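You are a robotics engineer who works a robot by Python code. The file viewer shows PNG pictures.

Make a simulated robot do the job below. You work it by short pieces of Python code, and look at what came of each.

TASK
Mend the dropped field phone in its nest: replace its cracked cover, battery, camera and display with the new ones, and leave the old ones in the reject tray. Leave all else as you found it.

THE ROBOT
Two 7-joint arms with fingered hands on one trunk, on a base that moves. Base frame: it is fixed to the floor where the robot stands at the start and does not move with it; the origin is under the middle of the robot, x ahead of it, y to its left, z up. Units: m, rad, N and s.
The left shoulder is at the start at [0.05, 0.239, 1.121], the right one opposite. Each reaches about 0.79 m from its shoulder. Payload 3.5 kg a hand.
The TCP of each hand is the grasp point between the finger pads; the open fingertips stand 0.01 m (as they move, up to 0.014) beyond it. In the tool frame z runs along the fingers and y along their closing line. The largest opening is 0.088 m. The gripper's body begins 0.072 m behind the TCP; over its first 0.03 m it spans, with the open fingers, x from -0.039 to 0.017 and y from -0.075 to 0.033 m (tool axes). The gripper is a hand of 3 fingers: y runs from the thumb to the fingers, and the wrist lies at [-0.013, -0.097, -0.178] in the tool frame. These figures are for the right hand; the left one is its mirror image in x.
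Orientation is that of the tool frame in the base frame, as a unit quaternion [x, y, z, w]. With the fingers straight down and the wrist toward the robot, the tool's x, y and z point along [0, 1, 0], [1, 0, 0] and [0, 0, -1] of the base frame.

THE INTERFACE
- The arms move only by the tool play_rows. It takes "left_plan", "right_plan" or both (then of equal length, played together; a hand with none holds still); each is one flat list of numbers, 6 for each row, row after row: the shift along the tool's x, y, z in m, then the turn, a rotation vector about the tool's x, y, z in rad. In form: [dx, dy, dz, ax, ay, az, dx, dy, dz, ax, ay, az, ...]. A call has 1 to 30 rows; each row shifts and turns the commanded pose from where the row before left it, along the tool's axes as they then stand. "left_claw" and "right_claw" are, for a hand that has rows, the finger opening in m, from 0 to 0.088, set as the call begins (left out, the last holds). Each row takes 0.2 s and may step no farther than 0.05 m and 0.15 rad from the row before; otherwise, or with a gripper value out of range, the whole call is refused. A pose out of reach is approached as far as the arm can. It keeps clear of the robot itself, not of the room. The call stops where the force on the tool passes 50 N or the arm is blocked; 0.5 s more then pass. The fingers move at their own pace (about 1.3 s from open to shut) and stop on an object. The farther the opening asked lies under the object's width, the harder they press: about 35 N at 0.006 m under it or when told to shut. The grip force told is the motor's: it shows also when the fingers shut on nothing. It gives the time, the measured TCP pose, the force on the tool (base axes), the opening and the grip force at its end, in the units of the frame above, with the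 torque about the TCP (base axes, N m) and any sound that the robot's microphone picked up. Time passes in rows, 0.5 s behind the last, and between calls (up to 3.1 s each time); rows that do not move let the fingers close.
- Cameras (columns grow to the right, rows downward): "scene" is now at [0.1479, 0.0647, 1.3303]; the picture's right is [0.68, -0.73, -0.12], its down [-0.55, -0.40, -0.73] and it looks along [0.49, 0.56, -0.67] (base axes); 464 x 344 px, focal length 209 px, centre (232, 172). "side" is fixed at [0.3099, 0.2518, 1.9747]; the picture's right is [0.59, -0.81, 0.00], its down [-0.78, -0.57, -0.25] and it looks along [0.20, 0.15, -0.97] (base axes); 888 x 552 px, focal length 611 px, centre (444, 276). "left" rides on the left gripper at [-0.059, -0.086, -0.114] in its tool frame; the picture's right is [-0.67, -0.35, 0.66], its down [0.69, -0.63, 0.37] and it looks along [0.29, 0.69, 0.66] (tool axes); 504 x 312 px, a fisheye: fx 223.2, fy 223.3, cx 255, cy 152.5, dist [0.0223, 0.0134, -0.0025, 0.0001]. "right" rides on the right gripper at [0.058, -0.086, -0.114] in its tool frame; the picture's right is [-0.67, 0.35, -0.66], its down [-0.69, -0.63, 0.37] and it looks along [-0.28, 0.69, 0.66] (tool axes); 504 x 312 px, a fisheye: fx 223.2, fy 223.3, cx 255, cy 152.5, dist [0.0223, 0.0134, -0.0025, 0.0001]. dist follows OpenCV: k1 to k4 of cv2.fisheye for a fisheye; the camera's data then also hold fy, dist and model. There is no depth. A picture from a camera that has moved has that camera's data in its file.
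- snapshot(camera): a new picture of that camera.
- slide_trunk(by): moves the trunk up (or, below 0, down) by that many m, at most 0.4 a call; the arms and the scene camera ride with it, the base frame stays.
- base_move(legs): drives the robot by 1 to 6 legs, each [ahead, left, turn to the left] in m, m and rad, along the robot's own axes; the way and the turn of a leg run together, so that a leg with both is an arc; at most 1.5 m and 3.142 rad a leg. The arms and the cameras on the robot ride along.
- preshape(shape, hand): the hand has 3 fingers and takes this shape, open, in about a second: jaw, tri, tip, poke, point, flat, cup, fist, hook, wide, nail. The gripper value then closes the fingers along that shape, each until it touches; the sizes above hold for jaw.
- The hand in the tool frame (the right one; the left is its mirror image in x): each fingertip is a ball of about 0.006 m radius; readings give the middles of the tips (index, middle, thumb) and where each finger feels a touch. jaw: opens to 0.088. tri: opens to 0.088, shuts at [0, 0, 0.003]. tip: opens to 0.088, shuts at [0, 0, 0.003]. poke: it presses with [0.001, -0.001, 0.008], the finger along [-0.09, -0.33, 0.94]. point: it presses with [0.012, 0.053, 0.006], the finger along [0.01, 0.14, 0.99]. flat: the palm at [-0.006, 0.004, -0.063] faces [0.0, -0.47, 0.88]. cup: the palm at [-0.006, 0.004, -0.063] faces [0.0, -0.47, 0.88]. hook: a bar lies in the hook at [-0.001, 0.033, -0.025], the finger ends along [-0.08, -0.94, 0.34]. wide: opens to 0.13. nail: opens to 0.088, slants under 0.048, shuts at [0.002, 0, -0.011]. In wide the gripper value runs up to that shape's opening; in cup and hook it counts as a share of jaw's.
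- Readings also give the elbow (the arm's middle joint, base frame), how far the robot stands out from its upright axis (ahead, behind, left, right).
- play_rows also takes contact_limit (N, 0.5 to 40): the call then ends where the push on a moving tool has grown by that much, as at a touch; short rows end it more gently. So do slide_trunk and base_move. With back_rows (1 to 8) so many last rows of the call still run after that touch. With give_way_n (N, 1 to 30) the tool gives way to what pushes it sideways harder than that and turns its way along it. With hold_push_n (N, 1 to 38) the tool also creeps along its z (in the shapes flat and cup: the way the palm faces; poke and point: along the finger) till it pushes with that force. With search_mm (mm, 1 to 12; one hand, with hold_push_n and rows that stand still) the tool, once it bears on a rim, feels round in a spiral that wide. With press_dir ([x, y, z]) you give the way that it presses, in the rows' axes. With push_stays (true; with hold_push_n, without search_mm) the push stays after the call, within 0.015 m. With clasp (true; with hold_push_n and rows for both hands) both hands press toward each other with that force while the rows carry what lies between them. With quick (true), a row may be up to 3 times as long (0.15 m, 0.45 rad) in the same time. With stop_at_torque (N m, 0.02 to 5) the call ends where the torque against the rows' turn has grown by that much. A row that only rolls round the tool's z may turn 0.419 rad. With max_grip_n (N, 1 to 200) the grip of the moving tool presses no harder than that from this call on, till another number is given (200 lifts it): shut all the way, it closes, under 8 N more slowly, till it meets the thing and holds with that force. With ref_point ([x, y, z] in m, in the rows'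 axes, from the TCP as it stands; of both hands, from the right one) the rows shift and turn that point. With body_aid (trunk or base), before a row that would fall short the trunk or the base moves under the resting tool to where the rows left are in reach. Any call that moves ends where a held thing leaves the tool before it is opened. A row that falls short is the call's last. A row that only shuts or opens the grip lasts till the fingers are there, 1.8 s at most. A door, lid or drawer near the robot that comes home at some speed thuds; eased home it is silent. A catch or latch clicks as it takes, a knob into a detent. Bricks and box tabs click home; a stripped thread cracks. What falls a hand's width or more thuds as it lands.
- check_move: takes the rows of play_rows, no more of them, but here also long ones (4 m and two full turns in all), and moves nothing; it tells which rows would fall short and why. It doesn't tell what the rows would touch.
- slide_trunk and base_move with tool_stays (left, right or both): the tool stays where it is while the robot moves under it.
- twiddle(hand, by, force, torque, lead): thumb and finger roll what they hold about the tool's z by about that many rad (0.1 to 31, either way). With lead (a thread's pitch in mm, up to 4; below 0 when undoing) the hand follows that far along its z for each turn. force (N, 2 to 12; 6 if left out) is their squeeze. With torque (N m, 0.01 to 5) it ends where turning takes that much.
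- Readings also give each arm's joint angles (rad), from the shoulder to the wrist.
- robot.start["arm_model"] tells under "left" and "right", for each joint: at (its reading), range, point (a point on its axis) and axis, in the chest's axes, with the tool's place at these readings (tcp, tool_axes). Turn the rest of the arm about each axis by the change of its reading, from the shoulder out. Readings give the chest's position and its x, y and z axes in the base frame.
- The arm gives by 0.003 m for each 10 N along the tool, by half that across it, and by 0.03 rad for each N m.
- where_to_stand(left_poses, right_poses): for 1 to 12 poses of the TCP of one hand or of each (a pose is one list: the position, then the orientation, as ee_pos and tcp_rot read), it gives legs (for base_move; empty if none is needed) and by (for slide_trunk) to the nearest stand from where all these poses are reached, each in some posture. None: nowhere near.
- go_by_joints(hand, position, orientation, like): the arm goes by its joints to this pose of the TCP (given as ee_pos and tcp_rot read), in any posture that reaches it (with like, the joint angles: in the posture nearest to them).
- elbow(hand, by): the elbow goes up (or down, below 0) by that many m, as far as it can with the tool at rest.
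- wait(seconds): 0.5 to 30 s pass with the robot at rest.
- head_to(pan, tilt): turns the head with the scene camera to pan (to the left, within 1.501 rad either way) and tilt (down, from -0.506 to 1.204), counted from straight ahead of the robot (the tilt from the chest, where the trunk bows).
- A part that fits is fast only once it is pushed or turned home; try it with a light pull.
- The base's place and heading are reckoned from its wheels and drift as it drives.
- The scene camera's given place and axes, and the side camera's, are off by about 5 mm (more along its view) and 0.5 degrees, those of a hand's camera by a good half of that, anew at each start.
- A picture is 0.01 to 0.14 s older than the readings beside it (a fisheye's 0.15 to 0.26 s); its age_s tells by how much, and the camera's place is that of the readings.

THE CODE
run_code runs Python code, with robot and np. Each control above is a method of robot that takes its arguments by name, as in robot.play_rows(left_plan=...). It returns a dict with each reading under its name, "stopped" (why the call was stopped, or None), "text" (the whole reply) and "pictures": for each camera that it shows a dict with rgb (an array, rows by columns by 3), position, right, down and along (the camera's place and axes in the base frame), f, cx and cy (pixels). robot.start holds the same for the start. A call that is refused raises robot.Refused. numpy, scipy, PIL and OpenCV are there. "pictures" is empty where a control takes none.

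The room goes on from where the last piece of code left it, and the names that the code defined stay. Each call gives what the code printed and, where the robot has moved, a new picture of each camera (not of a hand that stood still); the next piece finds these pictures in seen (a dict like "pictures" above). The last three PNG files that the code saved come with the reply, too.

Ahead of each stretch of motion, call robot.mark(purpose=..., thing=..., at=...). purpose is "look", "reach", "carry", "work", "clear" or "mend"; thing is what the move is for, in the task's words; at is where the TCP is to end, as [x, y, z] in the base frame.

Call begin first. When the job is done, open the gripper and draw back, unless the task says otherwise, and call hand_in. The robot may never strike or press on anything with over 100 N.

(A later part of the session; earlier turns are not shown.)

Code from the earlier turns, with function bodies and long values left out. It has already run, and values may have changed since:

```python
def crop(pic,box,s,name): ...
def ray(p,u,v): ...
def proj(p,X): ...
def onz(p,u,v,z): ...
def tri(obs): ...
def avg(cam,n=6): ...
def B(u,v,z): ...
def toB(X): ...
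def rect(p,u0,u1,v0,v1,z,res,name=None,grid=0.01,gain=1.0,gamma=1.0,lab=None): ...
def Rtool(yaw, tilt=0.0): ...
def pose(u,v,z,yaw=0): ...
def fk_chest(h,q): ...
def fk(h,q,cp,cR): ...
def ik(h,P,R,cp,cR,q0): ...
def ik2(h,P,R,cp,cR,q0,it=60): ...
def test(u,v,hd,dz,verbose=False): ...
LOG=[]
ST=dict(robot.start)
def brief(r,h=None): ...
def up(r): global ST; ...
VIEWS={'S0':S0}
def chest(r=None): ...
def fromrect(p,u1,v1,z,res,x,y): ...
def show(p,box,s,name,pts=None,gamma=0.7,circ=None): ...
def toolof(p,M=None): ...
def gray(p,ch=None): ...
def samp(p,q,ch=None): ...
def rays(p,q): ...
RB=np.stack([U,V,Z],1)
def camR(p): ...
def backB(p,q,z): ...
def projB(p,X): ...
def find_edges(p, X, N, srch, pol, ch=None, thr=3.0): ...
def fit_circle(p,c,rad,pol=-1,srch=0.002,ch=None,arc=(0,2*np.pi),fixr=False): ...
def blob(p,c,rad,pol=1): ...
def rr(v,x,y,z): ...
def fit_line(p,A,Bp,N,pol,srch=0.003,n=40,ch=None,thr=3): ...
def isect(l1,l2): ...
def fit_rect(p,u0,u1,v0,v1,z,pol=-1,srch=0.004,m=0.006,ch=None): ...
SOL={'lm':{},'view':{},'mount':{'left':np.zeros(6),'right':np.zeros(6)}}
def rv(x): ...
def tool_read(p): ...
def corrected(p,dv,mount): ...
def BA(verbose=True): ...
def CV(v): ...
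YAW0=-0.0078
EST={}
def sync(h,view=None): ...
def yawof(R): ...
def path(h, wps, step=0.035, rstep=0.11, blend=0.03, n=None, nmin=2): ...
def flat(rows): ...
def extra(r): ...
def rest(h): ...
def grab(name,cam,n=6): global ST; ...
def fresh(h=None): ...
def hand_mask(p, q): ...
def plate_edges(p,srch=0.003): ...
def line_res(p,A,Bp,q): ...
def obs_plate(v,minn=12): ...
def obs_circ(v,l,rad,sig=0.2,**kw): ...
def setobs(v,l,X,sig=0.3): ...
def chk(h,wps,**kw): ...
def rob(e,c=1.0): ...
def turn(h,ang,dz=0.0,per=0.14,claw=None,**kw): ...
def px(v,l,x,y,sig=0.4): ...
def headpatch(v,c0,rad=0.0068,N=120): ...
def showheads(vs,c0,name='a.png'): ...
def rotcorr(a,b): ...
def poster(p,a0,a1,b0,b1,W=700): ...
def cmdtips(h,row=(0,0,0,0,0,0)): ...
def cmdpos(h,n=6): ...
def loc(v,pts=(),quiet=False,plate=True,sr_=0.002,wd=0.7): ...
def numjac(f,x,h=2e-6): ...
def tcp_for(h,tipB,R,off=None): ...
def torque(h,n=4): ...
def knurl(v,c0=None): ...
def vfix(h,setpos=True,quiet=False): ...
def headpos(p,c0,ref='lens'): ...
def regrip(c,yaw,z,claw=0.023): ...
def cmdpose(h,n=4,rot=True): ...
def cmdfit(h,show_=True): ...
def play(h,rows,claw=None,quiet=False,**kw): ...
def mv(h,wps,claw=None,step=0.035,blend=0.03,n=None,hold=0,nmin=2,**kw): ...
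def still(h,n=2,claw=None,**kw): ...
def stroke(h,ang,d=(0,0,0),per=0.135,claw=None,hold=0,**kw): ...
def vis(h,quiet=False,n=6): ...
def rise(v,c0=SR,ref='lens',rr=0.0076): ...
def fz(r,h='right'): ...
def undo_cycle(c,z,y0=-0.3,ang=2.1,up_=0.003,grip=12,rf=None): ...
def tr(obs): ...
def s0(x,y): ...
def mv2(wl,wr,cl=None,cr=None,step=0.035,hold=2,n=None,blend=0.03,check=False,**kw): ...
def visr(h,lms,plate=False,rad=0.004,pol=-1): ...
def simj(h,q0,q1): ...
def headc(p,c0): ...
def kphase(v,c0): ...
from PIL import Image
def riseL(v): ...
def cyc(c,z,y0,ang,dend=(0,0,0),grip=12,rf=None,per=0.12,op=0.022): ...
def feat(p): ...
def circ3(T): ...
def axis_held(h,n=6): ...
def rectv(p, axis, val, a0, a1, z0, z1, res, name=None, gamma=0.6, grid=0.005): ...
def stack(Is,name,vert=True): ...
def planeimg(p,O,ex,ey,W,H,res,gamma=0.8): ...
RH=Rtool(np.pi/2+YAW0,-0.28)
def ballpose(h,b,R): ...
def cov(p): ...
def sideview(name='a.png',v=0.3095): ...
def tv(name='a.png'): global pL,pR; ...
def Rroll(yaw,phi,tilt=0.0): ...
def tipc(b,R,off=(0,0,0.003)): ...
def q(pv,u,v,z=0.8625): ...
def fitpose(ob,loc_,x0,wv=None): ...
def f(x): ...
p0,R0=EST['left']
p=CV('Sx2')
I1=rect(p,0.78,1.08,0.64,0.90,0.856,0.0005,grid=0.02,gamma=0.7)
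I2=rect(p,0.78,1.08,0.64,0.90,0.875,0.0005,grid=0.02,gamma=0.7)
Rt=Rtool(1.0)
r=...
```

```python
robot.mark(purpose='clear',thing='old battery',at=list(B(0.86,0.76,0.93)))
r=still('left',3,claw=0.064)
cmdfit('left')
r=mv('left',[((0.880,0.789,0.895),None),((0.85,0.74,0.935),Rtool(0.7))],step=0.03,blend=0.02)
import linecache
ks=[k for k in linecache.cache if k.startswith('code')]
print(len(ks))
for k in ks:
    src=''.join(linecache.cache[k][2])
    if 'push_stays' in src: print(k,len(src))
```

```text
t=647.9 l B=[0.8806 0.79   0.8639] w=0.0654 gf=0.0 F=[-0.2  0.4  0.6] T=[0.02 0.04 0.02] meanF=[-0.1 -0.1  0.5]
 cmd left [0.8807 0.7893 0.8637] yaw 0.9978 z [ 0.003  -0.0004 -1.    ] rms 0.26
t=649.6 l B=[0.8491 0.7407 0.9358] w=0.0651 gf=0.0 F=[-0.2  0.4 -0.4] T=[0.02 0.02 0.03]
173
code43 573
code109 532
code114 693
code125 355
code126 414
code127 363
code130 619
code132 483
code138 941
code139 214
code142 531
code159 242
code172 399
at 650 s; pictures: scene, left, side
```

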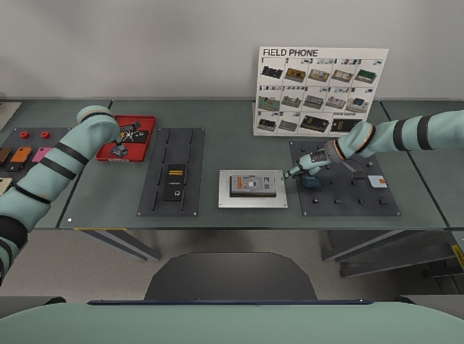

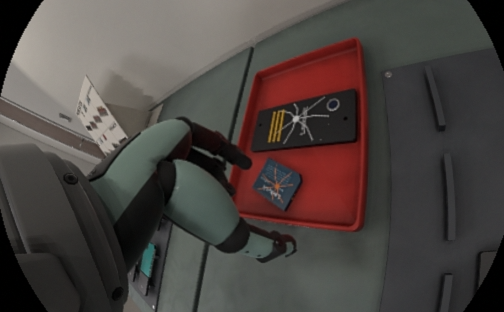

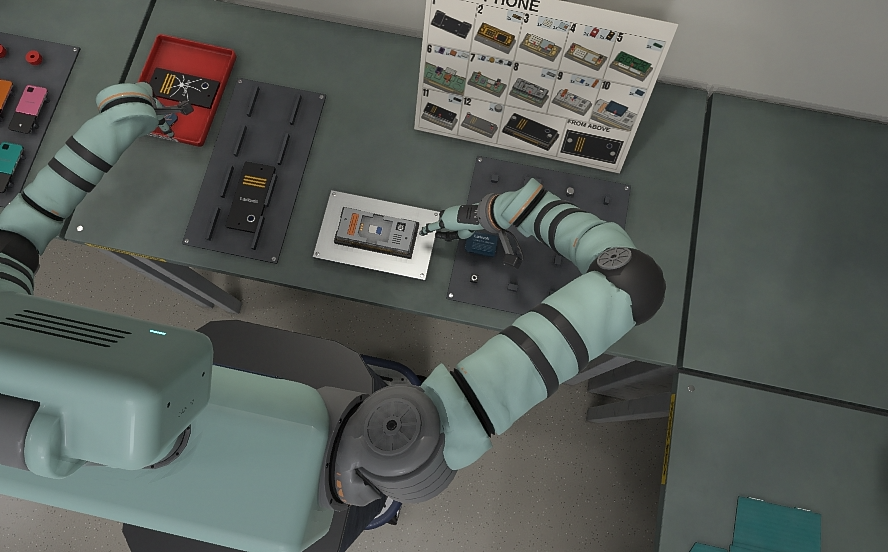

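```python
pR=vis('right')
stack([rectv(pR,'v',0.233,0.68,0.77,0.858,0.908,0.0001,gamma=0.55)],'a.png')
show(pR,(190,40,340,190),6,'b.png')
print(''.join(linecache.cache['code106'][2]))
print(list(VIEWS.keys()))
```

```text
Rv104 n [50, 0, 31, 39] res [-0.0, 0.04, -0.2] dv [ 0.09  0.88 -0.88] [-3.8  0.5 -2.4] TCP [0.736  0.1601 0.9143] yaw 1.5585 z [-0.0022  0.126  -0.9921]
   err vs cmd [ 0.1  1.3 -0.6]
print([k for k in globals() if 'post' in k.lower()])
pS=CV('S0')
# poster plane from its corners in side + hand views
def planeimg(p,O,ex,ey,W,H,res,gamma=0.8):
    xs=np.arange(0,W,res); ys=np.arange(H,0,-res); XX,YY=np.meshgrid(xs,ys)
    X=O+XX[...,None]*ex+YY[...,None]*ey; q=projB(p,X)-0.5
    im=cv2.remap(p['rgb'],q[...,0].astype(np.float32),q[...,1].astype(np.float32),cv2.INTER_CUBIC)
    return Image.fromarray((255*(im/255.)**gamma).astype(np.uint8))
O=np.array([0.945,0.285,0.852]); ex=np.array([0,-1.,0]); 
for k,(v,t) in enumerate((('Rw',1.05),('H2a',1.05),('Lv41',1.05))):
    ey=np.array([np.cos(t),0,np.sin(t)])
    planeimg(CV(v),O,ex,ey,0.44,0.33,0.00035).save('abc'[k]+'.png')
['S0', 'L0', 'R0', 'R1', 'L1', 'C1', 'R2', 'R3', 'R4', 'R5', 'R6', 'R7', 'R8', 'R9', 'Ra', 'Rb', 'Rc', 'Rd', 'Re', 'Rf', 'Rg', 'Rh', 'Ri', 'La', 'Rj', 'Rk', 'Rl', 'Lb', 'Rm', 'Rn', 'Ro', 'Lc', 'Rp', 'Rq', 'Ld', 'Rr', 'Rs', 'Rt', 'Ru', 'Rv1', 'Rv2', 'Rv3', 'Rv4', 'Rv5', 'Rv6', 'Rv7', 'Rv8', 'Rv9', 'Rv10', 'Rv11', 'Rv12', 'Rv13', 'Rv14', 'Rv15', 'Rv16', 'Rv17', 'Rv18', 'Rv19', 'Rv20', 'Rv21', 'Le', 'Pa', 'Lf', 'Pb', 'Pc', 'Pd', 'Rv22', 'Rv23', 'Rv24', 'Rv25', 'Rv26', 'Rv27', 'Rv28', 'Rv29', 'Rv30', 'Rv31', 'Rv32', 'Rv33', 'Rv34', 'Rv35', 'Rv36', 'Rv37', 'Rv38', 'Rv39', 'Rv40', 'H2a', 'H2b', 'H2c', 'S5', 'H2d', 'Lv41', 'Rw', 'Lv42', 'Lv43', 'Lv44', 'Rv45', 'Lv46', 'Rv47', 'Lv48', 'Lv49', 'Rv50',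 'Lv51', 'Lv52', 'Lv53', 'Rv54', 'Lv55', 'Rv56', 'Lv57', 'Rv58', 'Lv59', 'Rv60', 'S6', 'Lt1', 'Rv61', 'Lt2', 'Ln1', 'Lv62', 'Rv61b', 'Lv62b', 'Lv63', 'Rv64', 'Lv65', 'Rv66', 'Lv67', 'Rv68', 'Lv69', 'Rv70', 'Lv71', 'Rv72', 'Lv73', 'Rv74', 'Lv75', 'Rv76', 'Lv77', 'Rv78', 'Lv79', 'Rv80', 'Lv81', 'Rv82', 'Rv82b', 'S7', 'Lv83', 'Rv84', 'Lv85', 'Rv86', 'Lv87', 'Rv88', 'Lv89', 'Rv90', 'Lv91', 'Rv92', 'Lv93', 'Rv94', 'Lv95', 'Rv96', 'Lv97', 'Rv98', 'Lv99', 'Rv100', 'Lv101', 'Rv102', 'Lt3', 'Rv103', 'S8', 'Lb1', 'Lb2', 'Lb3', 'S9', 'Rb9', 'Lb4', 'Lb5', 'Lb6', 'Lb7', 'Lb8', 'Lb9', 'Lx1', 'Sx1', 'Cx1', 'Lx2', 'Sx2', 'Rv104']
at 650 s; pictures: a.png, b.png
```

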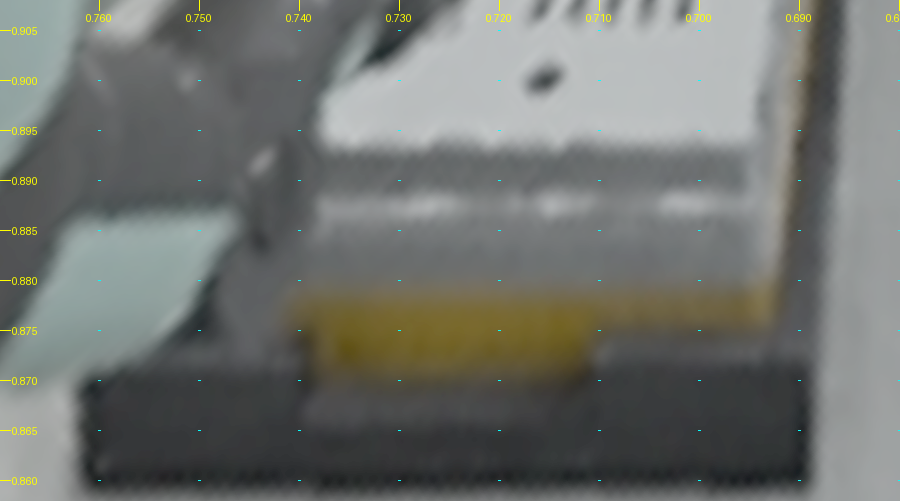

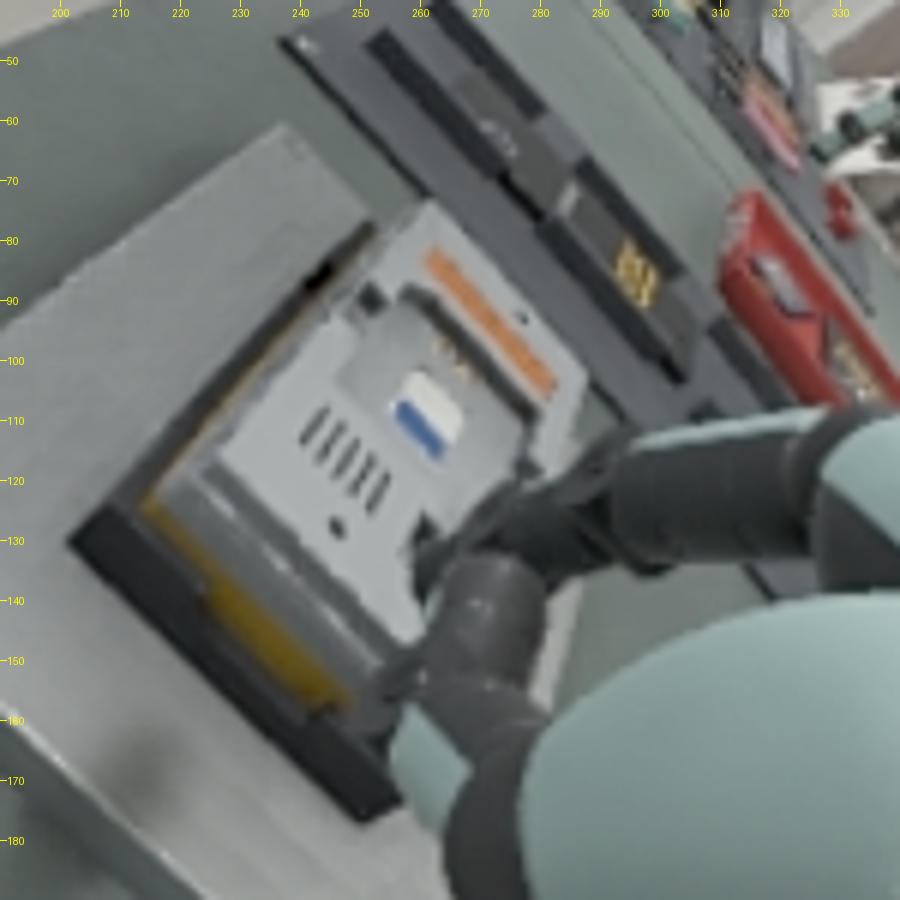

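```python
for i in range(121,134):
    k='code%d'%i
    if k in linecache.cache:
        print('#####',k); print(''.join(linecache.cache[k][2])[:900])
for v in ('Rv45','Rv47','Rv50','Rv54','Rv56','Rv58','Rv60'):
    p=CV(v); print(v,VIEWS[v]['tips'][0],toB(p['tp']+p['tR']@VIEWS[v]['tips'][0]))
```

```text
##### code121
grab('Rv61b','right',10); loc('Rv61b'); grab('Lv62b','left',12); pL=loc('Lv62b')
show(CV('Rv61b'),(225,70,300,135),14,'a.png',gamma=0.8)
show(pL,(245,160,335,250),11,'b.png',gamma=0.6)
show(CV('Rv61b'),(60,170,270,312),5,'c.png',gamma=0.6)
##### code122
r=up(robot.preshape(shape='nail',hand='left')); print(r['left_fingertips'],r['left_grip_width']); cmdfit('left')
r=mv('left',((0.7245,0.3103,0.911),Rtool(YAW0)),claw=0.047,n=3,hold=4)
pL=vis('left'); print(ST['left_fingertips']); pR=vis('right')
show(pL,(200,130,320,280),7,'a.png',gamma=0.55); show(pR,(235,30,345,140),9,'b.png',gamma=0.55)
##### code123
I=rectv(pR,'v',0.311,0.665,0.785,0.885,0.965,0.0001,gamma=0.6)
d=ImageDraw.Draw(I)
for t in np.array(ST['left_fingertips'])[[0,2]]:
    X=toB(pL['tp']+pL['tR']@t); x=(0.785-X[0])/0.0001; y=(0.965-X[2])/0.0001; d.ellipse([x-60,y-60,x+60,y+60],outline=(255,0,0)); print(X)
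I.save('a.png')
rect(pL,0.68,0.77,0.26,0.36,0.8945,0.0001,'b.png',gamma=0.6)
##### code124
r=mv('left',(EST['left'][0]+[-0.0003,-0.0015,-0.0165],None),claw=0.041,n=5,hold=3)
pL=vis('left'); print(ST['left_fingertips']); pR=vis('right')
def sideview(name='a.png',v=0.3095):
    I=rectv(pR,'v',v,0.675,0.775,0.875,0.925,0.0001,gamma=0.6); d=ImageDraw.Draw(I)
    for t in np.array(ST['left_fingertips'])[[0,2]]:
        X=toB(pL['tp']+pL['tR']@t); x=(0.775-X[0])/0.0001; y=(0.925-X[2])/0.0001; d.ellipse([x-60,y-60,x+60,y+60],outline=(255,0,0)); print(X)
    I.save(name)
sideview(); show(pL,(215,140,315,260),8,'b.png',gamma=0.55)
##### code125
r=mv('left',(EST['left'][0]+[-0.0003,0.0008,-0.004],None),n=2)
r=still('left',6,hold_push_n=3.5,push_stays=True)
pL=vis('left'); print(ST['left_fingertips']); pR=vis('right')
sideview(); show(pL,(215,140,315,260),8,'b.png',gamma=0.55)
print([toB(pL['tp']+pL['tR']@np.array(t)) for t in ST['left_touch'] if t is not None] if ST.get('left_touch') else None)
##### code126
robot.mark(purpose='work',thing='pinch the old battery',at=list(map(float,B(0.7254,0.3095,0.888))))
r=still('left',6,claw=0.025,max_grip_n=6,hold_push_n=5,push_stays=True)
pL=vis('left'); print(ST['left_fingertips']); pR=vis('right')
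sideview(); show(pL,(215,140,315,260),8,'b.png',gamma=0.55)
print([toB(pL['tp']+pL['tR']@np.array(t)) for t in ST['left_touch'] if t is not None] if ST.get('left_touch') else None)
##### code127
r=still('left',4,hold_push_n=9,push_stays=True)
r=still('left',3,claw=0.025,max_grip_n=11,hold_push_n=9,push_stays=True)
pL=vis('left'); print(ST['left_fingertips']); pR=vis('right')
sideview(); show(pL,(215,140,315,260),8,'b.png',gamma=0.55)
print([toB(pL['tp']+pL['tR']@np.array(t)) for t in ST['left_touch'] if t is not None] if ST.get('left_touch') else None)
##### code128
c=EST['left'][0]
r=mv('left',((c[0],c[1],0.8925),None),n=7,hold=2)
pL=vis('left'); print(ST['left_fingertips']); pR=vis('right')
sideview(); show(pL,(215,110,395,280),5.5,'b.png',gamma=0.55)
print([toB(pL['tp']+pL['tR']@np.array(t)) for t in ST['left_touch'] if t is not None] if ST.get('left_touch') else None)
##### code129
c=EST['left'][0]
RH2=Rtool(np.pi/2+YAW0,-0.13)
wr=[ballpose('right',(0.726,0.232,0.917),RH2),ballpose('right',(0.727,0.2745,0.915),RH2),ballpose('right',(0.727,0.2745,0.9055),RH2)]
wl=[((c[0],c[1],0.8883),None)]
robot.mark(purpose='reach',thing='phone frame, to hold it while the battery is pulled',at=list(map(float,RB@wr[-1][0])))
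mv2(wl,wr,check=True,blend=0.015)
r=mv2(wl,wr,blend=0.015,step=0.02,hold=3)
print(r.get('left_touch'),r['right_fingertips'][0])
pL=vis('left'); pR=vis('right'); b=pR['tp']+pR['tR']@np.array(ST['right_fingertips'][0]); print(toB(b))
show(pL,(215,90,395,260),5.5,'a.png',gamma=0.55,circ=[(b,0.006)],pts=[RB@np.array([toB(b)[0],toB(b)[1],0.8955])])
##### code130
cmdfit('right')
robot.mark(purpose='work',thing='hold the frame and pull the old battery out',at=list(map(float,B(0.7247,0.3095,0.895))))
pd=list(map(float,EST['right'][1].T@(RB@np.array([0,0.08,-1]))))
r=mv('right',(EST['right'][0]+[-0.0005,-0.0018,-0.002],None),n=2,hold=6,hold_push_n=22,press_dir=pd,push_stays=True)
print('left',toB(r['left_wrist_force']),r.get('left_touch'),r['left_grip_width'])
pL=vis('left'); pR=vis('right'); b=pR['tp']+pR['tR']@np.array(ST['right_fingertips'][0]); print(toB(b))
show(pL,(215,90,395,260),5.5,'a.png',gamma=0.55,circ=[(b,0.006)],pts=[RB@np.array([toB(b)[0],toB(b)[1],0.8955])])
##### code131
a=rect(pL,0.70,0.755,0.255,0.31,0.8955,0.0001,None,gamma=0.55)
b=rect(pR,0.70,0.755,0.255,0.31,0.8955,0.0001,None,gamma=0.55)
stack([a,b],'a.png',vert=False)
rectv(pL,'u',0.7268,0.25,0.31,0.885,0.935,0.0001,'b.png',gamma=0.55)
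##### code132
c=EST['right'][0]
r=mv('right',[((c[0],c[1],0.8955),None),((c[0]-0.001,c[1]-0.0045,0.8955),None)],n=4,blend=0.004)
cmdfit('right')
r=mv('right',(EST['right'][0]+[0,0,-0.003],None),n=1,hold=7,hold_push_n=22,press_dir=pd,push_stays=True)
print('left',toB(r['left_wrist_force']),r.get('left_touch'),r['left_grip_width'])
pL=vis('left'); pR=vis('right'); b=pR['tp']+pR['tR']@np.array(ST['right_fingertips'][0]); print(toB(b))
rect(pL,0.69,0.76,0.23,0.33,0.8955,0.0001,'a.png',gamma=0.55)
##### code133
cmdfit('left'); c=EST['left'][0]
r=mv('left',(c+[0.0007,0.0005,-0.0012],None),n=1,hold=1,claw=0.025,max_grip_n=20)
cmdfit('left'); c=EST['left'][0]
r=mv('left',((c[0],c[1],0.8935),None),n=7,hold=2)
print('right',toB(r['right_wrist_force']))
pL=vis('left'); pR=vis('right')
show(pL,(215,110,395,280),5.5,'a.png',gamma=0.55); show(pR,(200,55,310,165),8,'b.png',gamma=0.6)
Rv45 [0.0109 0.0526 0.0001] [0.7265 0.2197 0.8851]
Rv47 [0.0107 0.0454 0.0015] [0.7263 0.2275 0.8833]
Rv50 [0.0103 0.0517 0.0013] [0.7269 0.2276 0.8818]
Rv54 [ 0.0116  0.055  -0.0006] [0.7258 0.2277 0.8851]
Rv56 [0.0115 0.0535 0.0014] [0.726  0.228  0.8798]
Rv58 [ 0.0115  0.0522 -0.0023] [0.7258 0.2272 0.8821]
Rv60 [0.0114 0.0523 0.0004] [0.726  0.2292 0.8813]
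at 650 s; pictures: none, as the robot has not moved
```

```python
last=None
for l in LOG:
    if 440<l['time_s']<600 and 'right_touch' in l and l['right_touch'] is not None:
        heard=[x for x in l['text'].split('\n') if 'heard' in x]
        print('%.0f'%l['time_s'],'R',np.round(toB(l['right_ee_pos']),4),np.round(toB(l['right_wrist_force']),0),str(l['right_touch'])[:30],'| L',np.round(toB(l['left_ee_pos']),4),np.round(toB(l['left_wrist_force']),0),'%.4f'%l['left_grip_width'],heard)
```

```text
442 R [0.7306 0.3644 0.906 ] [0. 0. 0.] [[0.0046, 0.0051, 0.003], [-0. | L [0.739  0.5859 0.9541] [ 1. -0.  1.] 0.0001 []
447 R [0.7317 0.3613 0.9075] [-1. -0. -0.] [[0.0045, 0.0052, 0.0023], [-0 | L [0.7391 0.586  0.9541] [-0.  0. -0.] 0.0001 []
456 R [0.7318 0.3635 0.9068] [-1.  1. -0.] [[0.0045, 0.0062, 0.0045], [-0 | L [0.7389 0.586  0.9541] [-0. -0.  0.] 0.0001 []
461 R [0.7332 0.362  0.9073] [-0. -1.  0.] [[0.0052, 0.0053, 0.0041], [-0 | L [0.7389 0.5859 0.9543] [-0. -1.  0.] 0.0001 []
468 R [0.7312 0.3633 0.9064] [ 1. -2.  0.] [[0.0047, 0.0057, 0.0049], [-0 | L [0.7392 0.5858 0.9541] [0. 1. 0.] 0.0001 []
474 R [0.7317 0.3618 0.9076] [-2. -1.  0.] [[0.005, 0.0064, 0.003], [-0.0 | L [0.739  0.5858 0.9542] [ 1.  0. -0.] 0.0001 []
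482 R [0.7314 0.3641 0.907 ] [ 0.  1. -0.] [[0.0056, 0.0054, 0.0032], [-0 | L [0.7391 0.5857 0.9541] [ 0. -0.  1.] 0.0001 []
486 R [0.7309 0.3627 0.908 ] [ 0. -1.  1.] [[0.0056, 0.0052, 0.0031], [-0 | L [0.739  0.5857 0.9541] [-0.  1. -0.] 0.0001 []
488 R [0.7308 0.364  0.9128] [-0. -0.  0.] [[0.0053, 0.0047, 0.0028], [-0 | L [0.7391 0.5859 0.954 ] [1. 0. 0.] 0.0001 []
492 R [ 0.8828 -0.0469  0.8919] [-1. -1.  0.] [[0.0057, 0.0049, 0.0022], [-0 | L [0.7386 0.584  0.9553] [ 0. -1.  0.] 0.0001 []
493 R [ 0.8814 -0.0462  0.8855] [-0.  0. -1.] [[0.0055, 0.0046, 0.0027], [-0 | L [0.7388 0.5841 0.9554] [ 0.  1. -1.] 0.0001 []
495 R [ 0.8817 -0.0455  0.8761] [-1.  0.  2.] [[0.0063, 0.0048, 0.003], [-0. | L [0.7387 0.5841 0.9554] [ 0.  0. -0.] 0.0001 []
496 R [ 0.8817 -0.0456  0.8761] [-0. -0.  1.] [[0.0054, 0.0051, 0.0034], [-0 | L [0.7388 0.5841 0.9554] [ 0.  1. -0.] 0.0001 []
518 R [0.7363 0.1824 0.87  ] [ -2. -15.   7.] [[0.0087, 0.0504, 0.0062], Non | L [0.7239 0.3019 0.8959] [0. 3. 0.] 0.0587 []
520 R [0.7365 0.1772 0.8681] [ -0. -18.  -1.] [[0.0088, 0.0573, 0.0052], Non | L [0.7254 0.3004 0.9024] [0. 0. 6.] 0.0467 []
522 R [0.7369 0.177  0.8691] [-1. -9. -1.] [[0.0089, 0.059, 0.0008], None | L [0.7249 0.3051 0.903 ] [-1. -1. -0.] 0.0761 []
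523 R [0.7364 0.1778 0.8685] [ -1. -13.   1.] [[0.009, 0.0561, 0.0053], None | L [0.726  0.3033 0.8949] [1. 0. 0.] 0.0761 []
525 R [0.7366 0.1773 0.8685] [ -0. -18.  -0.] [[0.0089, 0.0569, 0.0044], Non | L [0.7249 0.3046 0.8946] [ 1.  1. -0.] 0.0571 []
527 R [0.7376 0.1747 0.8683] [ -1. -18.   2.] [[0.0096, 0.0598, 0.0029], Non | L [0.7251 0.3031 0.8969] [ 3.  0. -4.] 0.0563 []
528 R [0.7363 0.1758 0.8653] [ -2. -25.  10.] [[0.0098, 0.0592, 0.004], None | L [0.7246 0.3048 0.8945] [ 4.  1. -8.] 0.0563 []
530 R [0.7368 0.1775 0.8642] [  0. -17.   7.] [[0.011, 0.0572, 0.0017], None | L [0.7247 0.3044 0.9   ] [-1.  2. -1.] 0.0540 ['heard: pop, pop']
532 R [0.7365 0.1792 0.866 ] [ -0. -20.  12.] [[0.011, 0.0565, 0.0039], None | L [0.7237 0.3025 0.9169] [ 0. -0.  0.] 0.0558 []
564 R [0.738  0.2198 0.8854] [ 1. -5. 21.] [[0.0127, 0.0582, 0.0023], Non | L [0.7245 0.3103 0.89  ] [5. 2. 0.] 0.0367 []
566 R [0.7365 0.2187 0.8963] [-0.  2.  4.] [[0.0116, 0.0447, 0.0063], Non | L [0.7246 0.3096 0.8901] [ 3. -1.  1.] 0.0367 []
568 R [0.7371 0.2178 0.886 ] [ 1. -9. 18.] [[0.0133, 0.0584, 0.0003], Non | L [0.7243 0.3102 0.8902] [3. 4. 1.] 0.0368 []
569 R [0.7364 0.2179 0.8871] [ 2. -8. 22.] [[0.012, 0.0566, 0.0024], None | L [0.7231 0.3106 0.8886] [-0.  4.  6.] 0.0344 []
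571 R [0.7372 0.2198 0.8877] [-1. -4. 24.] [[0.013, 0.0562, 0.0017], None | L [0.7235 0.3103 0.8903] [1. 0. 0.] 0.0246 []
572 R [0.7364 0.2205 0.8898] [-0.  0. 23.] [[0.012, 0.0551, 0.003], None, | L [0.7222 0.309  0.9113] [-0.  0.  0.] 0.0247 []
573 R [0.7364 0.2204 0.8898] [-0.  1. 22.] [[0.0131, 0.0543, 0.0026], Non | L [0.7224 0.3092 0.9112] [-1. -1.  1.] 0.0791 []
576 R [0.7364 0.2208 0.8901] [-0.  1. 23.] [[0.0124, 0.0546, 0.0044], Non | L [0.7224 0.3092 0.9112] [ 0. -0. -0.] 0.0291 []
577 R [0.7364 0.2207 0.8901] [ 1.  2. 23.] [[0.013, 0.0551, 0.0038], None | L [0.7247 0.3105 0.9035] [-1. -1.  1.] 0.0291 []
579 R [0.7352 0.2204 0.8893] [-1. -0. 22.] [[0.0117, 0.0544, 0.0036], Non | L [0.7245 0.3099 0.9016] [0. 1. 6.] 0.0308 []
580 R [0.7361 0.2199 0.8892] [ 0.  1. 22.] [[0.0128, 0.0548, 0.0036], Non | L [0.7242 0.3105 0.9018] [1. 1. 5.] 0.0266 []
582 R [0.7359 0.2208 0.8889] [ 1. -3. 27.] [[0.0129, 0.0546, 0.0027], Non | L [0.7243 0.3104 0.9018] [1. 1. 6.] 0.0266 []
583 R [0.7365 0.221  0.89  ] [ 1. -3. 27.] [[0.0126, 0.0549, 0.004], None | L [0.7241 0.3101 0.9016] [ 1.  2. 12.] 0.0269 []
584 R [0.7369 0.2204 0.8883] [-0. -4. 27.] [[0.0131, 0.0548, 0.0022], Non | L [0.7244 0.3088 0.9013] [ 3. -2. 11.] 0.0228 []
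585 R [0.7369 0.2213 0.8883] [ 0. -2. 28.] [[0.0128, 0.0564, 0.0027], Non | L [0.7259 0.3121 0.9073] [-0. -0.  0.] 0.0104 []
587 R [0.7357 0.2211 0.8891] [-1. -3. 30.] [[0.0132, 0.0548, 0.0029], Non | L [0.7227 0.3133 0.91  ] [-1.  0.  0.] 0.0298 []
588 R [0.7359 0.2215 0.8892] [ 0. -0. 30.] [[0.0129, 0.0548, 0.0035], Non | L [0.7245 0.3123 0.9025] [1. 1. 1.] 0.0298 []
590 R [0.7359 0.2215 0.8892] [ 0. -0. 29.] [[0.0132, 0.0553, 0.004], None | L [0.7248 0.3129 0.9019] [-0.  2.  4.] 0.0308 []
591 R [0.7359 0.2213 0.889 ] [ 1. -2. 30.] [[0.0127, 0.0559, 0.004], None | L [0.7255 0.3129 0.9021] [1. 0. 4.] 0.0253 []
592 R [0.7358 0.2213 0.889 ] [ 1. -2. 29.] [[0.0131, 0.0552, 0.0028], Non | L [0.7255 0.3131 0.9019] [ 2. -2.  8.] 0.0259 []
593 R [0.7355 0.2209 0.889 ] [ 0. -3. 29.] [[0.0128, 0.0551, 0.0031], Non | L [0.7257 0.3127 0.9019] [ 0. -1.  8.] 0.0212 []
593 R [0.7358 0.2206 0.8883] [ 0. -1. 29.] [[0.0128, 0.0547, 0.0032], Non | L [0.7258 0.3125 0.9021] [-0. -1. -1.] 0.0208 []
594 R [0.7359 0.2208 0.8883] [ 1. -1. 30.] [[0.0132, 0.0555, 0.003], None | L [0.7252 0.3126 0.902 ] [-2. -2. -6.] 0.0201 []
595 R [0.7356 0.2211 0.8883] [-0. -1. 28.] [[0.0128, 0.0548, 0.0031], Non | L [0.7252 0.3112 0.9071] [-0. -2. -0.] 0.0203 ['heard: pop']
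596 R [0.735  0.2209 0.8878] [ 1. -0. 30.] [[0.0128, 0.0553, 0.0038], Non | L [0.7252 0.3125 0.9264] [-1.  0. -0.] 0.0246 []
at 650 s; pictures: none, as the robot has not moved
```

```python
print(ST['right_fingertips'])
pw,_=ballpose('right',(0.725,0.227,0.8745),RH); print(pw)
for t in ST['right_fingertips']: print(pw+toB(RH@np.array(t)))
for q,n in (([0.058,-0.086,-0.114],'cam'),([-0.013,-0.097,-0.178],'wrist'),([0,-0.075,-0.072],'body')): print(n,pw+toB(RH@np.array(q)))
```

```text
[[0.0109, 0.0519, 0.0005], [-0.0076, -0.0062, -0.0482], [0.0155, 0.0252, -0.0224]]
[0.7369 0.1764 0.8601]
[0.7264 0.2265 0.8739]
[0.7444 0.1571 0.9047]
[0.7215 0.1946 0.8886]
cam [0.678  0.0627 0.9459]
wrist [0.7488 0.0339 1.0043]
body [0.7362 0.0844 0.9086]
at 650 s; pictures: none, as the robot has not moved
```

```python
robot.mark(purpose='reach',thing='mid-frame',at=list(map(float,B(0.7252,0.300,0.888))))
r=up(robot.preshape(shape='jaw',hand='left')); cmdfit('left'); cmdfit('right')
wl=[((0.745,0.37,0.94),Rtool(YAW0)),((0.7252,0.300,0.925),None),((0.7252,0.300,0.889),None)]
wr=[ballpose('right',(0.725,0.212,0.895),RH),ballpose('right',(0.725,0.2175,0.877),RH)]
mv2(wl,wr,check=True,step=0.04)
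r=mv2(wl,wr,cl=0.076,step=0.04,hold=3)
pL=vis('left'); pR=vis('right'); b=pR['tp']+pR['tR']@np.array(ST['right_fingertips'][0]); print('ball',toB(b),ST['right_fingertips'][0]); print(ST['left_fingertips'])
show(pR,(190,70,340,200),6,'a.png',circ=[(b,0.006)])
stack([rectv(pL,'u',0.695,0.205,0.315,0.858,0.908,0.0001),rectv(pR,'v',0.233,0.68,0.77,0.858,0.908,0.0001)],'b.png')
```

```text
cmd left [0.85  0.74  0.935] yaw 0.7002 z [-0.      0.0002 -1.    ] rms 0.28
 cmd right [0.7359 0.1587 0.9147] yaw 1.5605 z [-0.0006  0.1286 -0.9917] rms 0.29
every row is in reach
left fingertips at the last pose, as now bent (base frame): [[0.585, 0.586, 0.887], [0.576, 0.598, 0.885], [0.493, 0.551, 0.888]]
right fingertips at the last pose, as now bent (base frame): [[0.574, 0.496, 0.877], [0.619, 0.44, 0.907], [0.583, 0.465, 0.891]]
t=654.8 stop=None
 left B=[0.7266 0.3    0.8889] w=0.0745 gf=0.0 F=[-0.3  0.7  0.5] T=[-0.01  0.03  0.  ]
 right B=[0.737  0.1676 0.8627] w=0.0804 gf=0.1 F=[-0.7  0.2 -0.2] T=[-0.03  0.03  0.  ]
Lv105 n [33, 23, 50, 17] res [-0.05, 0.03, 0.15, 0.05] dv [ 0.24 -0.12 -0.03] [1.4 2.3 0.1] TCP [0.727  0.3004 0.8896] yaw -0.0065 z [-0.0078  0.0037 -1.    ]
   err vs cmd [1.8 0.4 0.6]
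Rv106 n [50, 0, 25, 35] res [0.02, 0.0, -0.07] dv [-0.21  0.5   0.29] [-1.4  0.  -0.3] TCP [0.7367 0.1681 0.8625] yaw 1.5635 z [ 0.0025  0.2725 -0.9621]
   err vs cmd [-0.2  1.2 -0.1]
ball [0.7261 0.2182 0.8761] [0.0109, 0.0519, 0.0005]
[[-0.0052, 0.0446, 0.0035], [0.0094, 0.0441, 0.0028], [0.0004, -0.0434, 0.0012]]
at 655 s; pictures: scene, right, left, side, a.png, b.png
```

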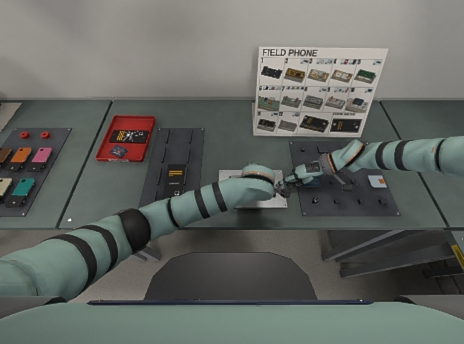

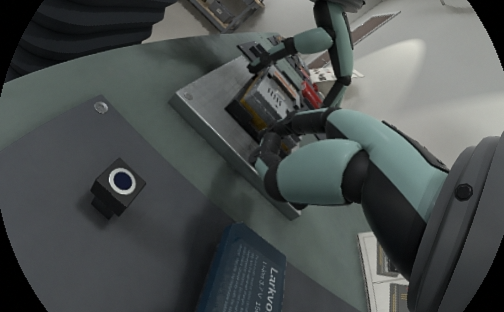

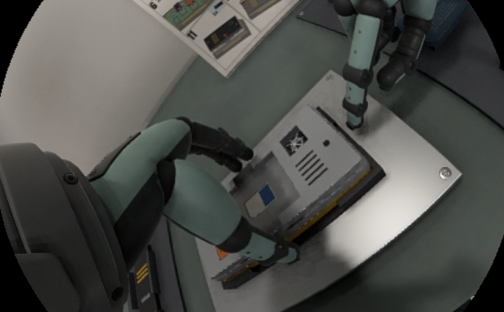

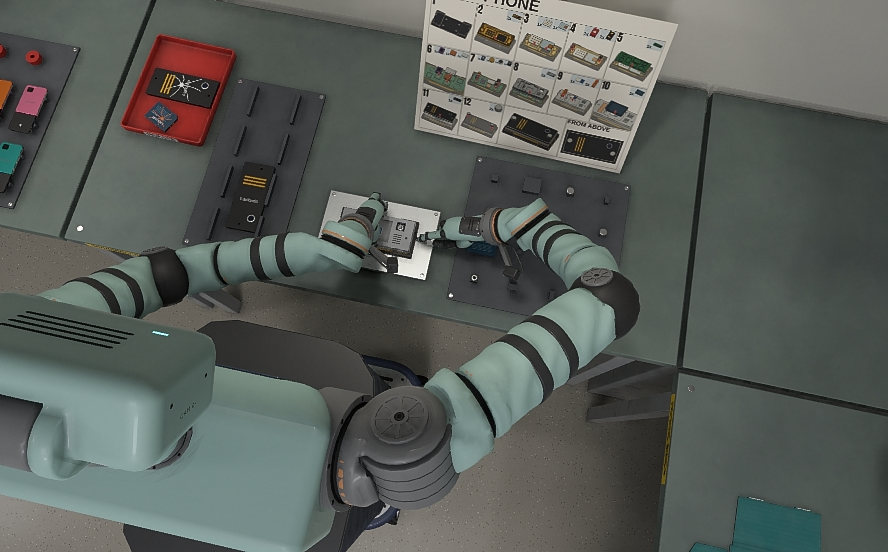

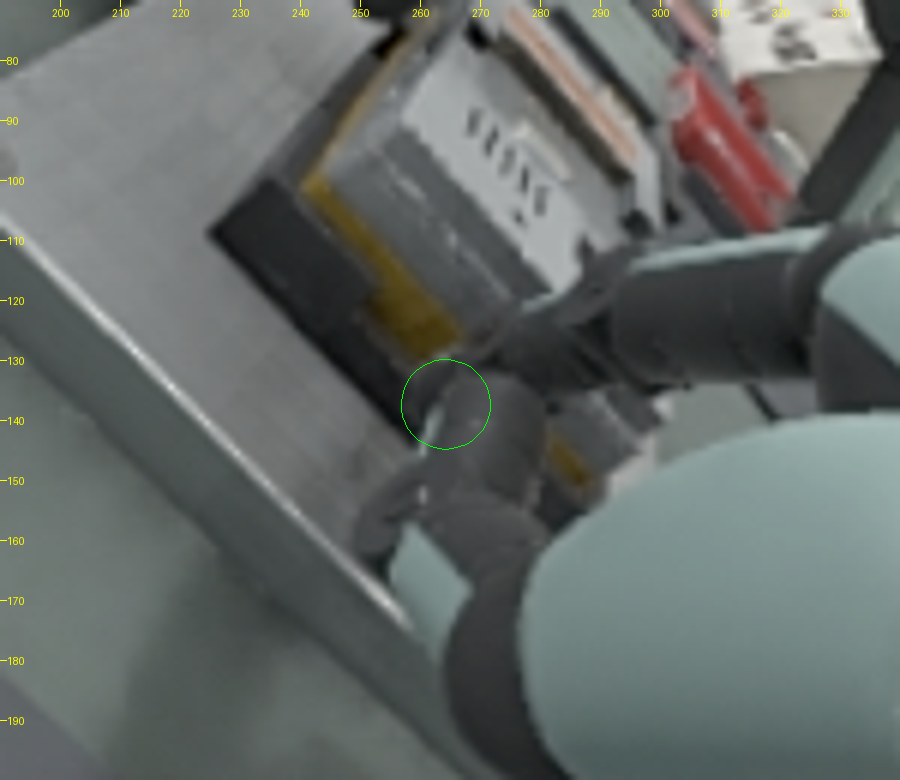

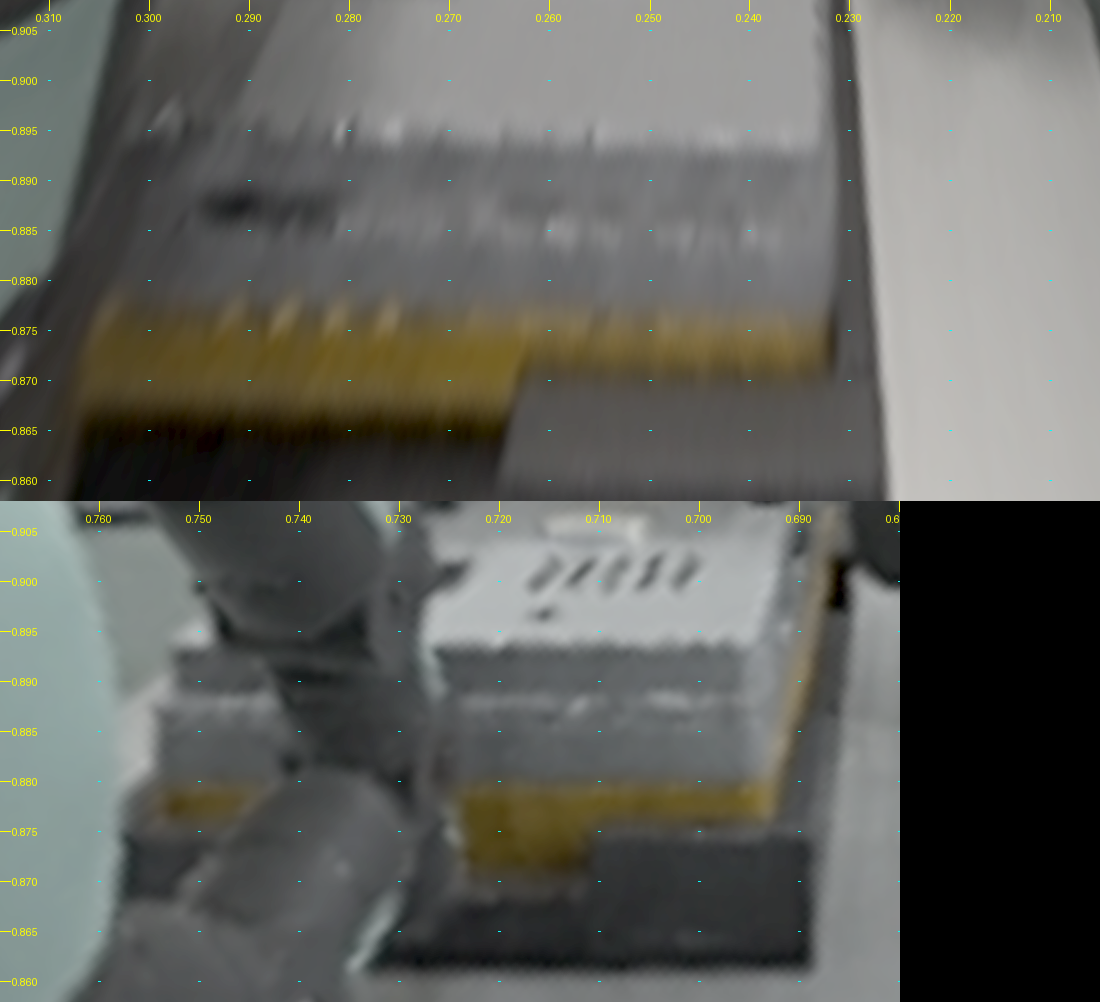

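```python
cmdfit('left'); cmdfit('right')
robot.mark(purpose='work',thing='hold the phone shell in its nest',at=list(map(float,RB@(EST['right'][0]+[0,0.009,-0.002]))))
r=mv2([(EST['left'][0]+[-0.0018,0,-0.0015],None)],[(EST['right'][0]+[-0.001,0.0075,-0.0003],None)],n=2,hold=0)
a=np.radians(20); pdw=list(map(float,EST['right'][1].T@(RB@np.array([0,np.cos(a),-np.sin(a)]))))
r=still('right',8,hold_push_n=22,press_dir=pdw,push_stays=True)
pL=vis('left'); pR=vis('right'); b=pR['tp']+pR['tR']@np.array(ST['right_fingertips'][0]); print('ball',toB(b),ST['right_fingertips'][0])
print('touch',toB(pR['tp']+pR['tR']@np.array(ST['right_touch'][0])))
show(pR,(190,70,340,200),6,'a.png',circ=[(b,0.006)]); show(pL,(300,60,420,200),6,'b.png',circ=[(b,0.006)])
```

```text
cmd left [0.7253 0.3    0.8892] yaw -0.0074 z [-0.     -0.0001 -1.    ] rms 0.23
 cmd right [0.7371 0.167  0.8625] yaw 1.5630 z [ 0.0024  0.276  -0.9612] rms 0.24
t=655.6 stop=None
 left B=[0.7248 0.2995 0.8869] w=0.0745 gf=0.1 F=[ 0.4  0.2 -0.1] T=[-0.01  0.01  0.02]
 right B=[0.7353 0.1755 0.8626] w=0.0804 gf=0.0 F=[-0.2  1.   0. ] T=[-0.03 -0.01  0.01]
t=657.7 r B=[0.7378 0.1819 0.8609] w=0.0804 gf=0.0 F=[ -2.4 -22.8  14.1] T=[0.93 0.15 0.28] meanF=[ -0.7 -14.3  11.6]
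    right_touch: [[0.0103, 0.0532, 0.0061], -, -] tips [[0.011, 0.0479, 0.0021], [-0.0076, -0.0062, -0.0482], [0.0155, 0.0252, -0.0224]]
 cmd right [0.7362 0.1879 0.8566] yaw 1.5627 z [ 0.0025  0.2759 -0.9612] rms 0.28
Lv107 n [33, 22, 32, 19] res [-0.07, 0.09, -0.08, 0.05] dv [ 1.05 -0.36 -0.11] [ 2.2  2.6 -0.6] TCP [0.7247 0.2968 0.887 ] yaw -0.0074 z [-0.0061  0.0068 -0.9999]
   err vs cmd [ 1.2 -3.2 -0.7]
Rv108 n [50, 0, 24, 30] res [-0.01, 0.02, -0.02] dv [-0.75  0.68  0.51] [-1.9  0.7 -0.9] TCP [0.7366 0.1816 0.8623] yaw 1.5658 z [ 0.0036  0.2971 -0.9548]
   err vs cmd [ 0.4 -6.3  5.6]
ball [0.7258 0.2281 0.8745] [0.011, 0.0479, 0.0021]
touch [0.7265 0.2343 0.8722]
at 658 s; pictures: scene, right, left, side, a.png, b.png
```

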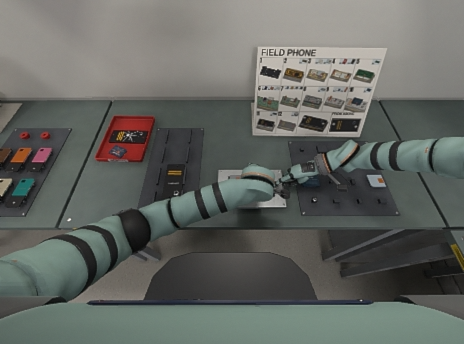

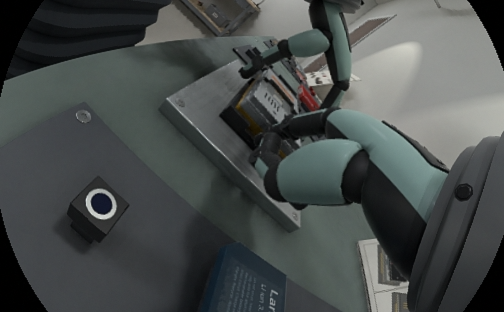

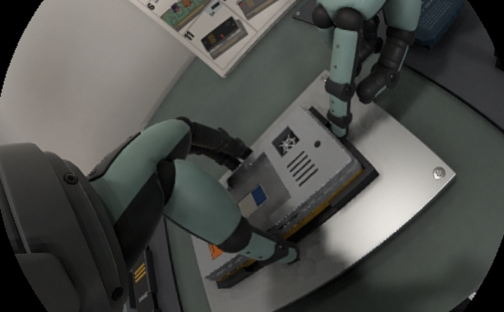

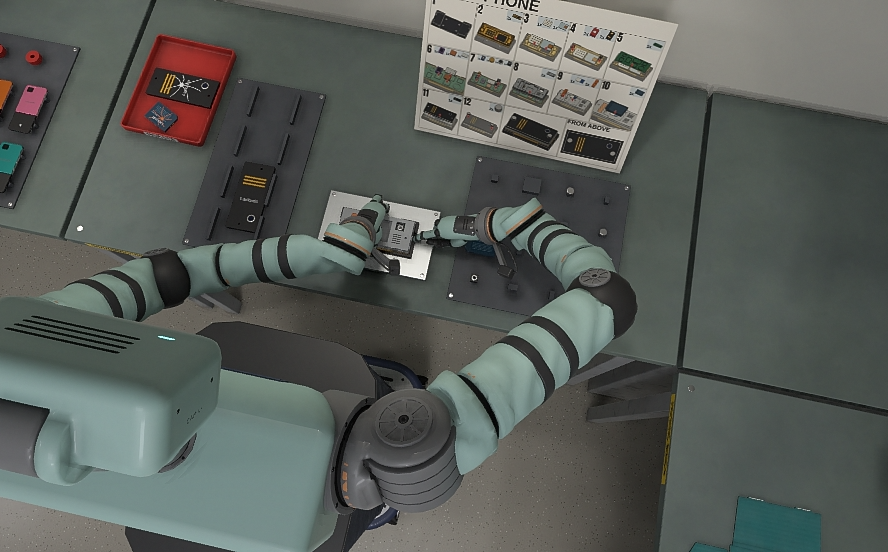

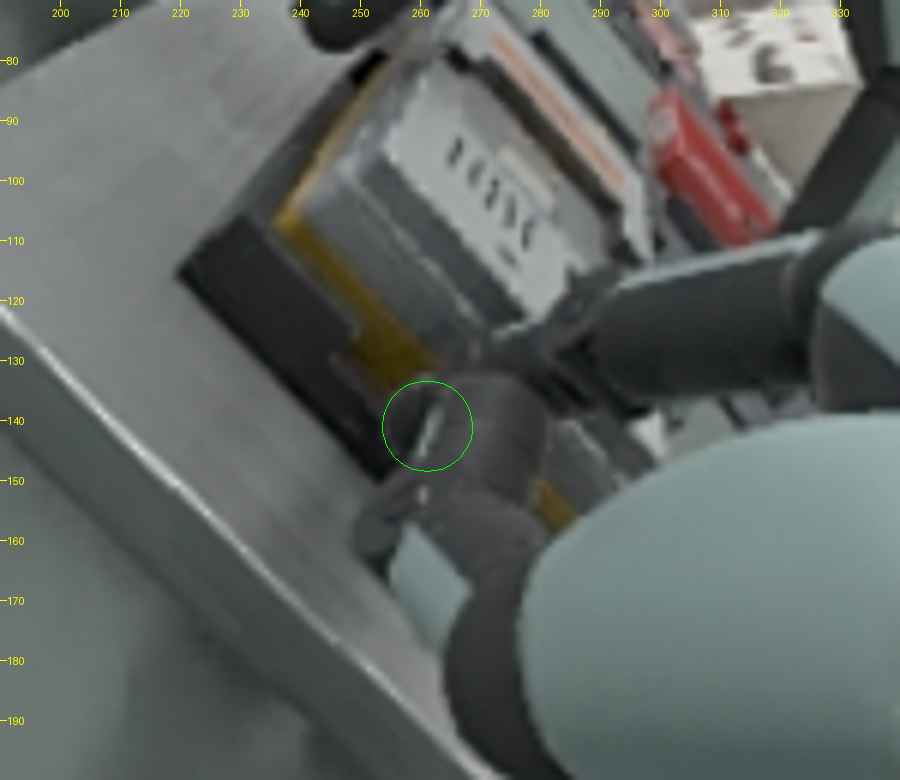

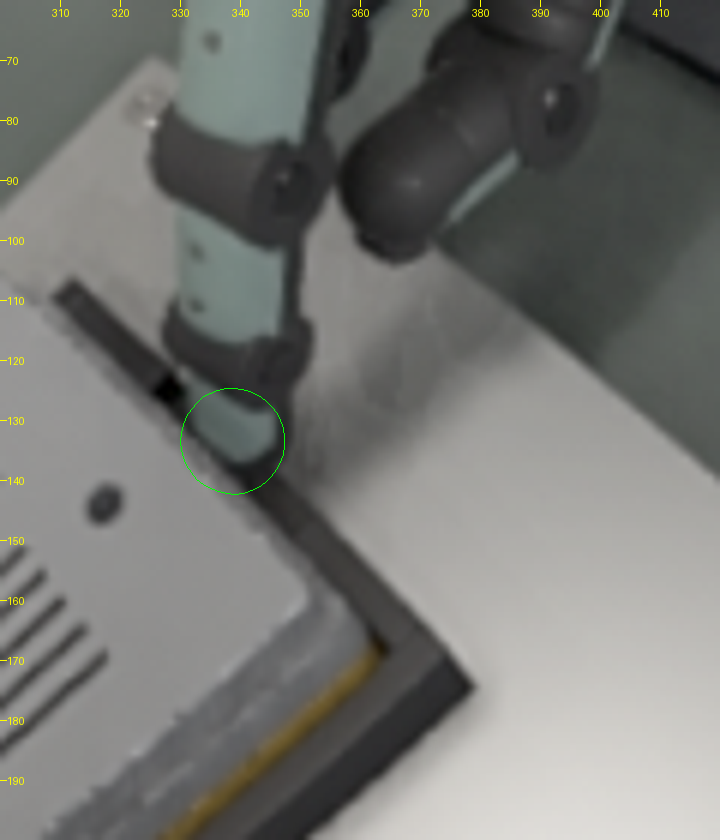

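```python
cmdfit('left')
robot.mark(purpose='work',thing='pull the mid-frame off',at=list(map(float,B(0.724,0.298,0.894))))
r=mv('left',(EST['left'][0]+[-0.0004,0.001,0.0005],None),n=1,hold=2,claw=0.05,max_grip_n=22); cmdfit('left')
pG=vis('left'); print('right F',toB(ST['right_wrist_force']))
r=mv('left',(EST['left'][0]+[0,0,0.0065],None),n=6,hold=3)
print('right F',toB(r['right_wrist_force']),r.get('right_mean force'))
pL=vis('left'); pR=vis('right')
stack([rectv(pL,'u',0.694,0.225,0.315,0.858,0.908,0.0001),rectv(pR,'v',0.234,0.68,0.77,0.858,0.908,0.0001)],'a.png')
```

```text
cmd left [0.7233 0.2999 0.8877] yaw -0.0077 z [-0.0005  0.0003 -1.    ] rms 0.24
t=659.7 l B=[0.7227 0.2986 0.8874] w=0.0527 gf=16.7 F=[ 0.5 -3.1 -0.5] T=[-0.01  0.05 -0.05] meanF=[ 0.8 -0.8 -0. ]
    left_touch: [[-0.0049, 0.0319, 0.0033], [0.0093, 0.0319, 0.0033], [-0.001, -0.0302, 0.0024]] tips [[-0.0048, 0.0344, 0.0038], [0.0096, 0.0361, 0.0028], [-0.0001, -0.0331, 0.0027]]
 cmd left [0.7231 0.3009 0.888 ] yaw -0.0074 z [-0.0001  0.0001 -1.    ] rms 0.26
Lv109 n [34, 23, 36, 18] res [-0.04, 0.07, -0.08, 0.04] dv [ 1.08 -0.9   0.44] [2.  2.3 0.2] TCP [0.7241 0.2979 0.8878] yaw -0.0087 z [-0.0085  0.0049 -0.9999]
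   err vs cmd [ 1.  -3.  -0.2]
right F [ -1.667  -22.4934   5.5   ]
t=662.0 l B=[0.7229 0.3008 0.8941] w=0.0555 gf=21.6 F=[-0.   0.2 -0.2] T=[ 0.    0.01 -0.03] meanF=[-0.  -0.7 -0.3]
    left_touch: [[-0.0053, 0.0317, 0.0032], [0.0092, 0.032, 0.0035], [0.0003, -0.0304, 0.0021]] tips [[-0.0048, 0.0344, 0.0038], [0.0096, 0.0361, 0.0028], [-0.0001, -0.0338, 0.0018]]
  > heard: pop
right F [ -1.3155 -23.4188   4.4   ] [7.91, -21.53, 4.41]
Lv110 n [35, 24, 40, 14] res [-0.04, 0.0, -0.01, 0.03] dv [ 1.51 -0.09  0.63] [ 0.1  0.8 -0.9] TCP [0.7241 0.3011 0.8952] yaw -0.0094 z [-0.0053  0.0016 -1.    ]
   err vs cmd [1.  0.2 0.7]
Rv111 n [50, 0, 24, 20] res [-0.01, 0.08, -0.17] dv [0.03 1.18 0.47] [-3.4  0.1 -1.1] TCP [0.7367 0.1764 0.8596] yaw 1.5640 z [ 0.004   0.2844 -0.9587]
   err vs cmd [  0.5 -11.5   2.9]
at 662 s; pictures: scene, right, left, side, a.png
```

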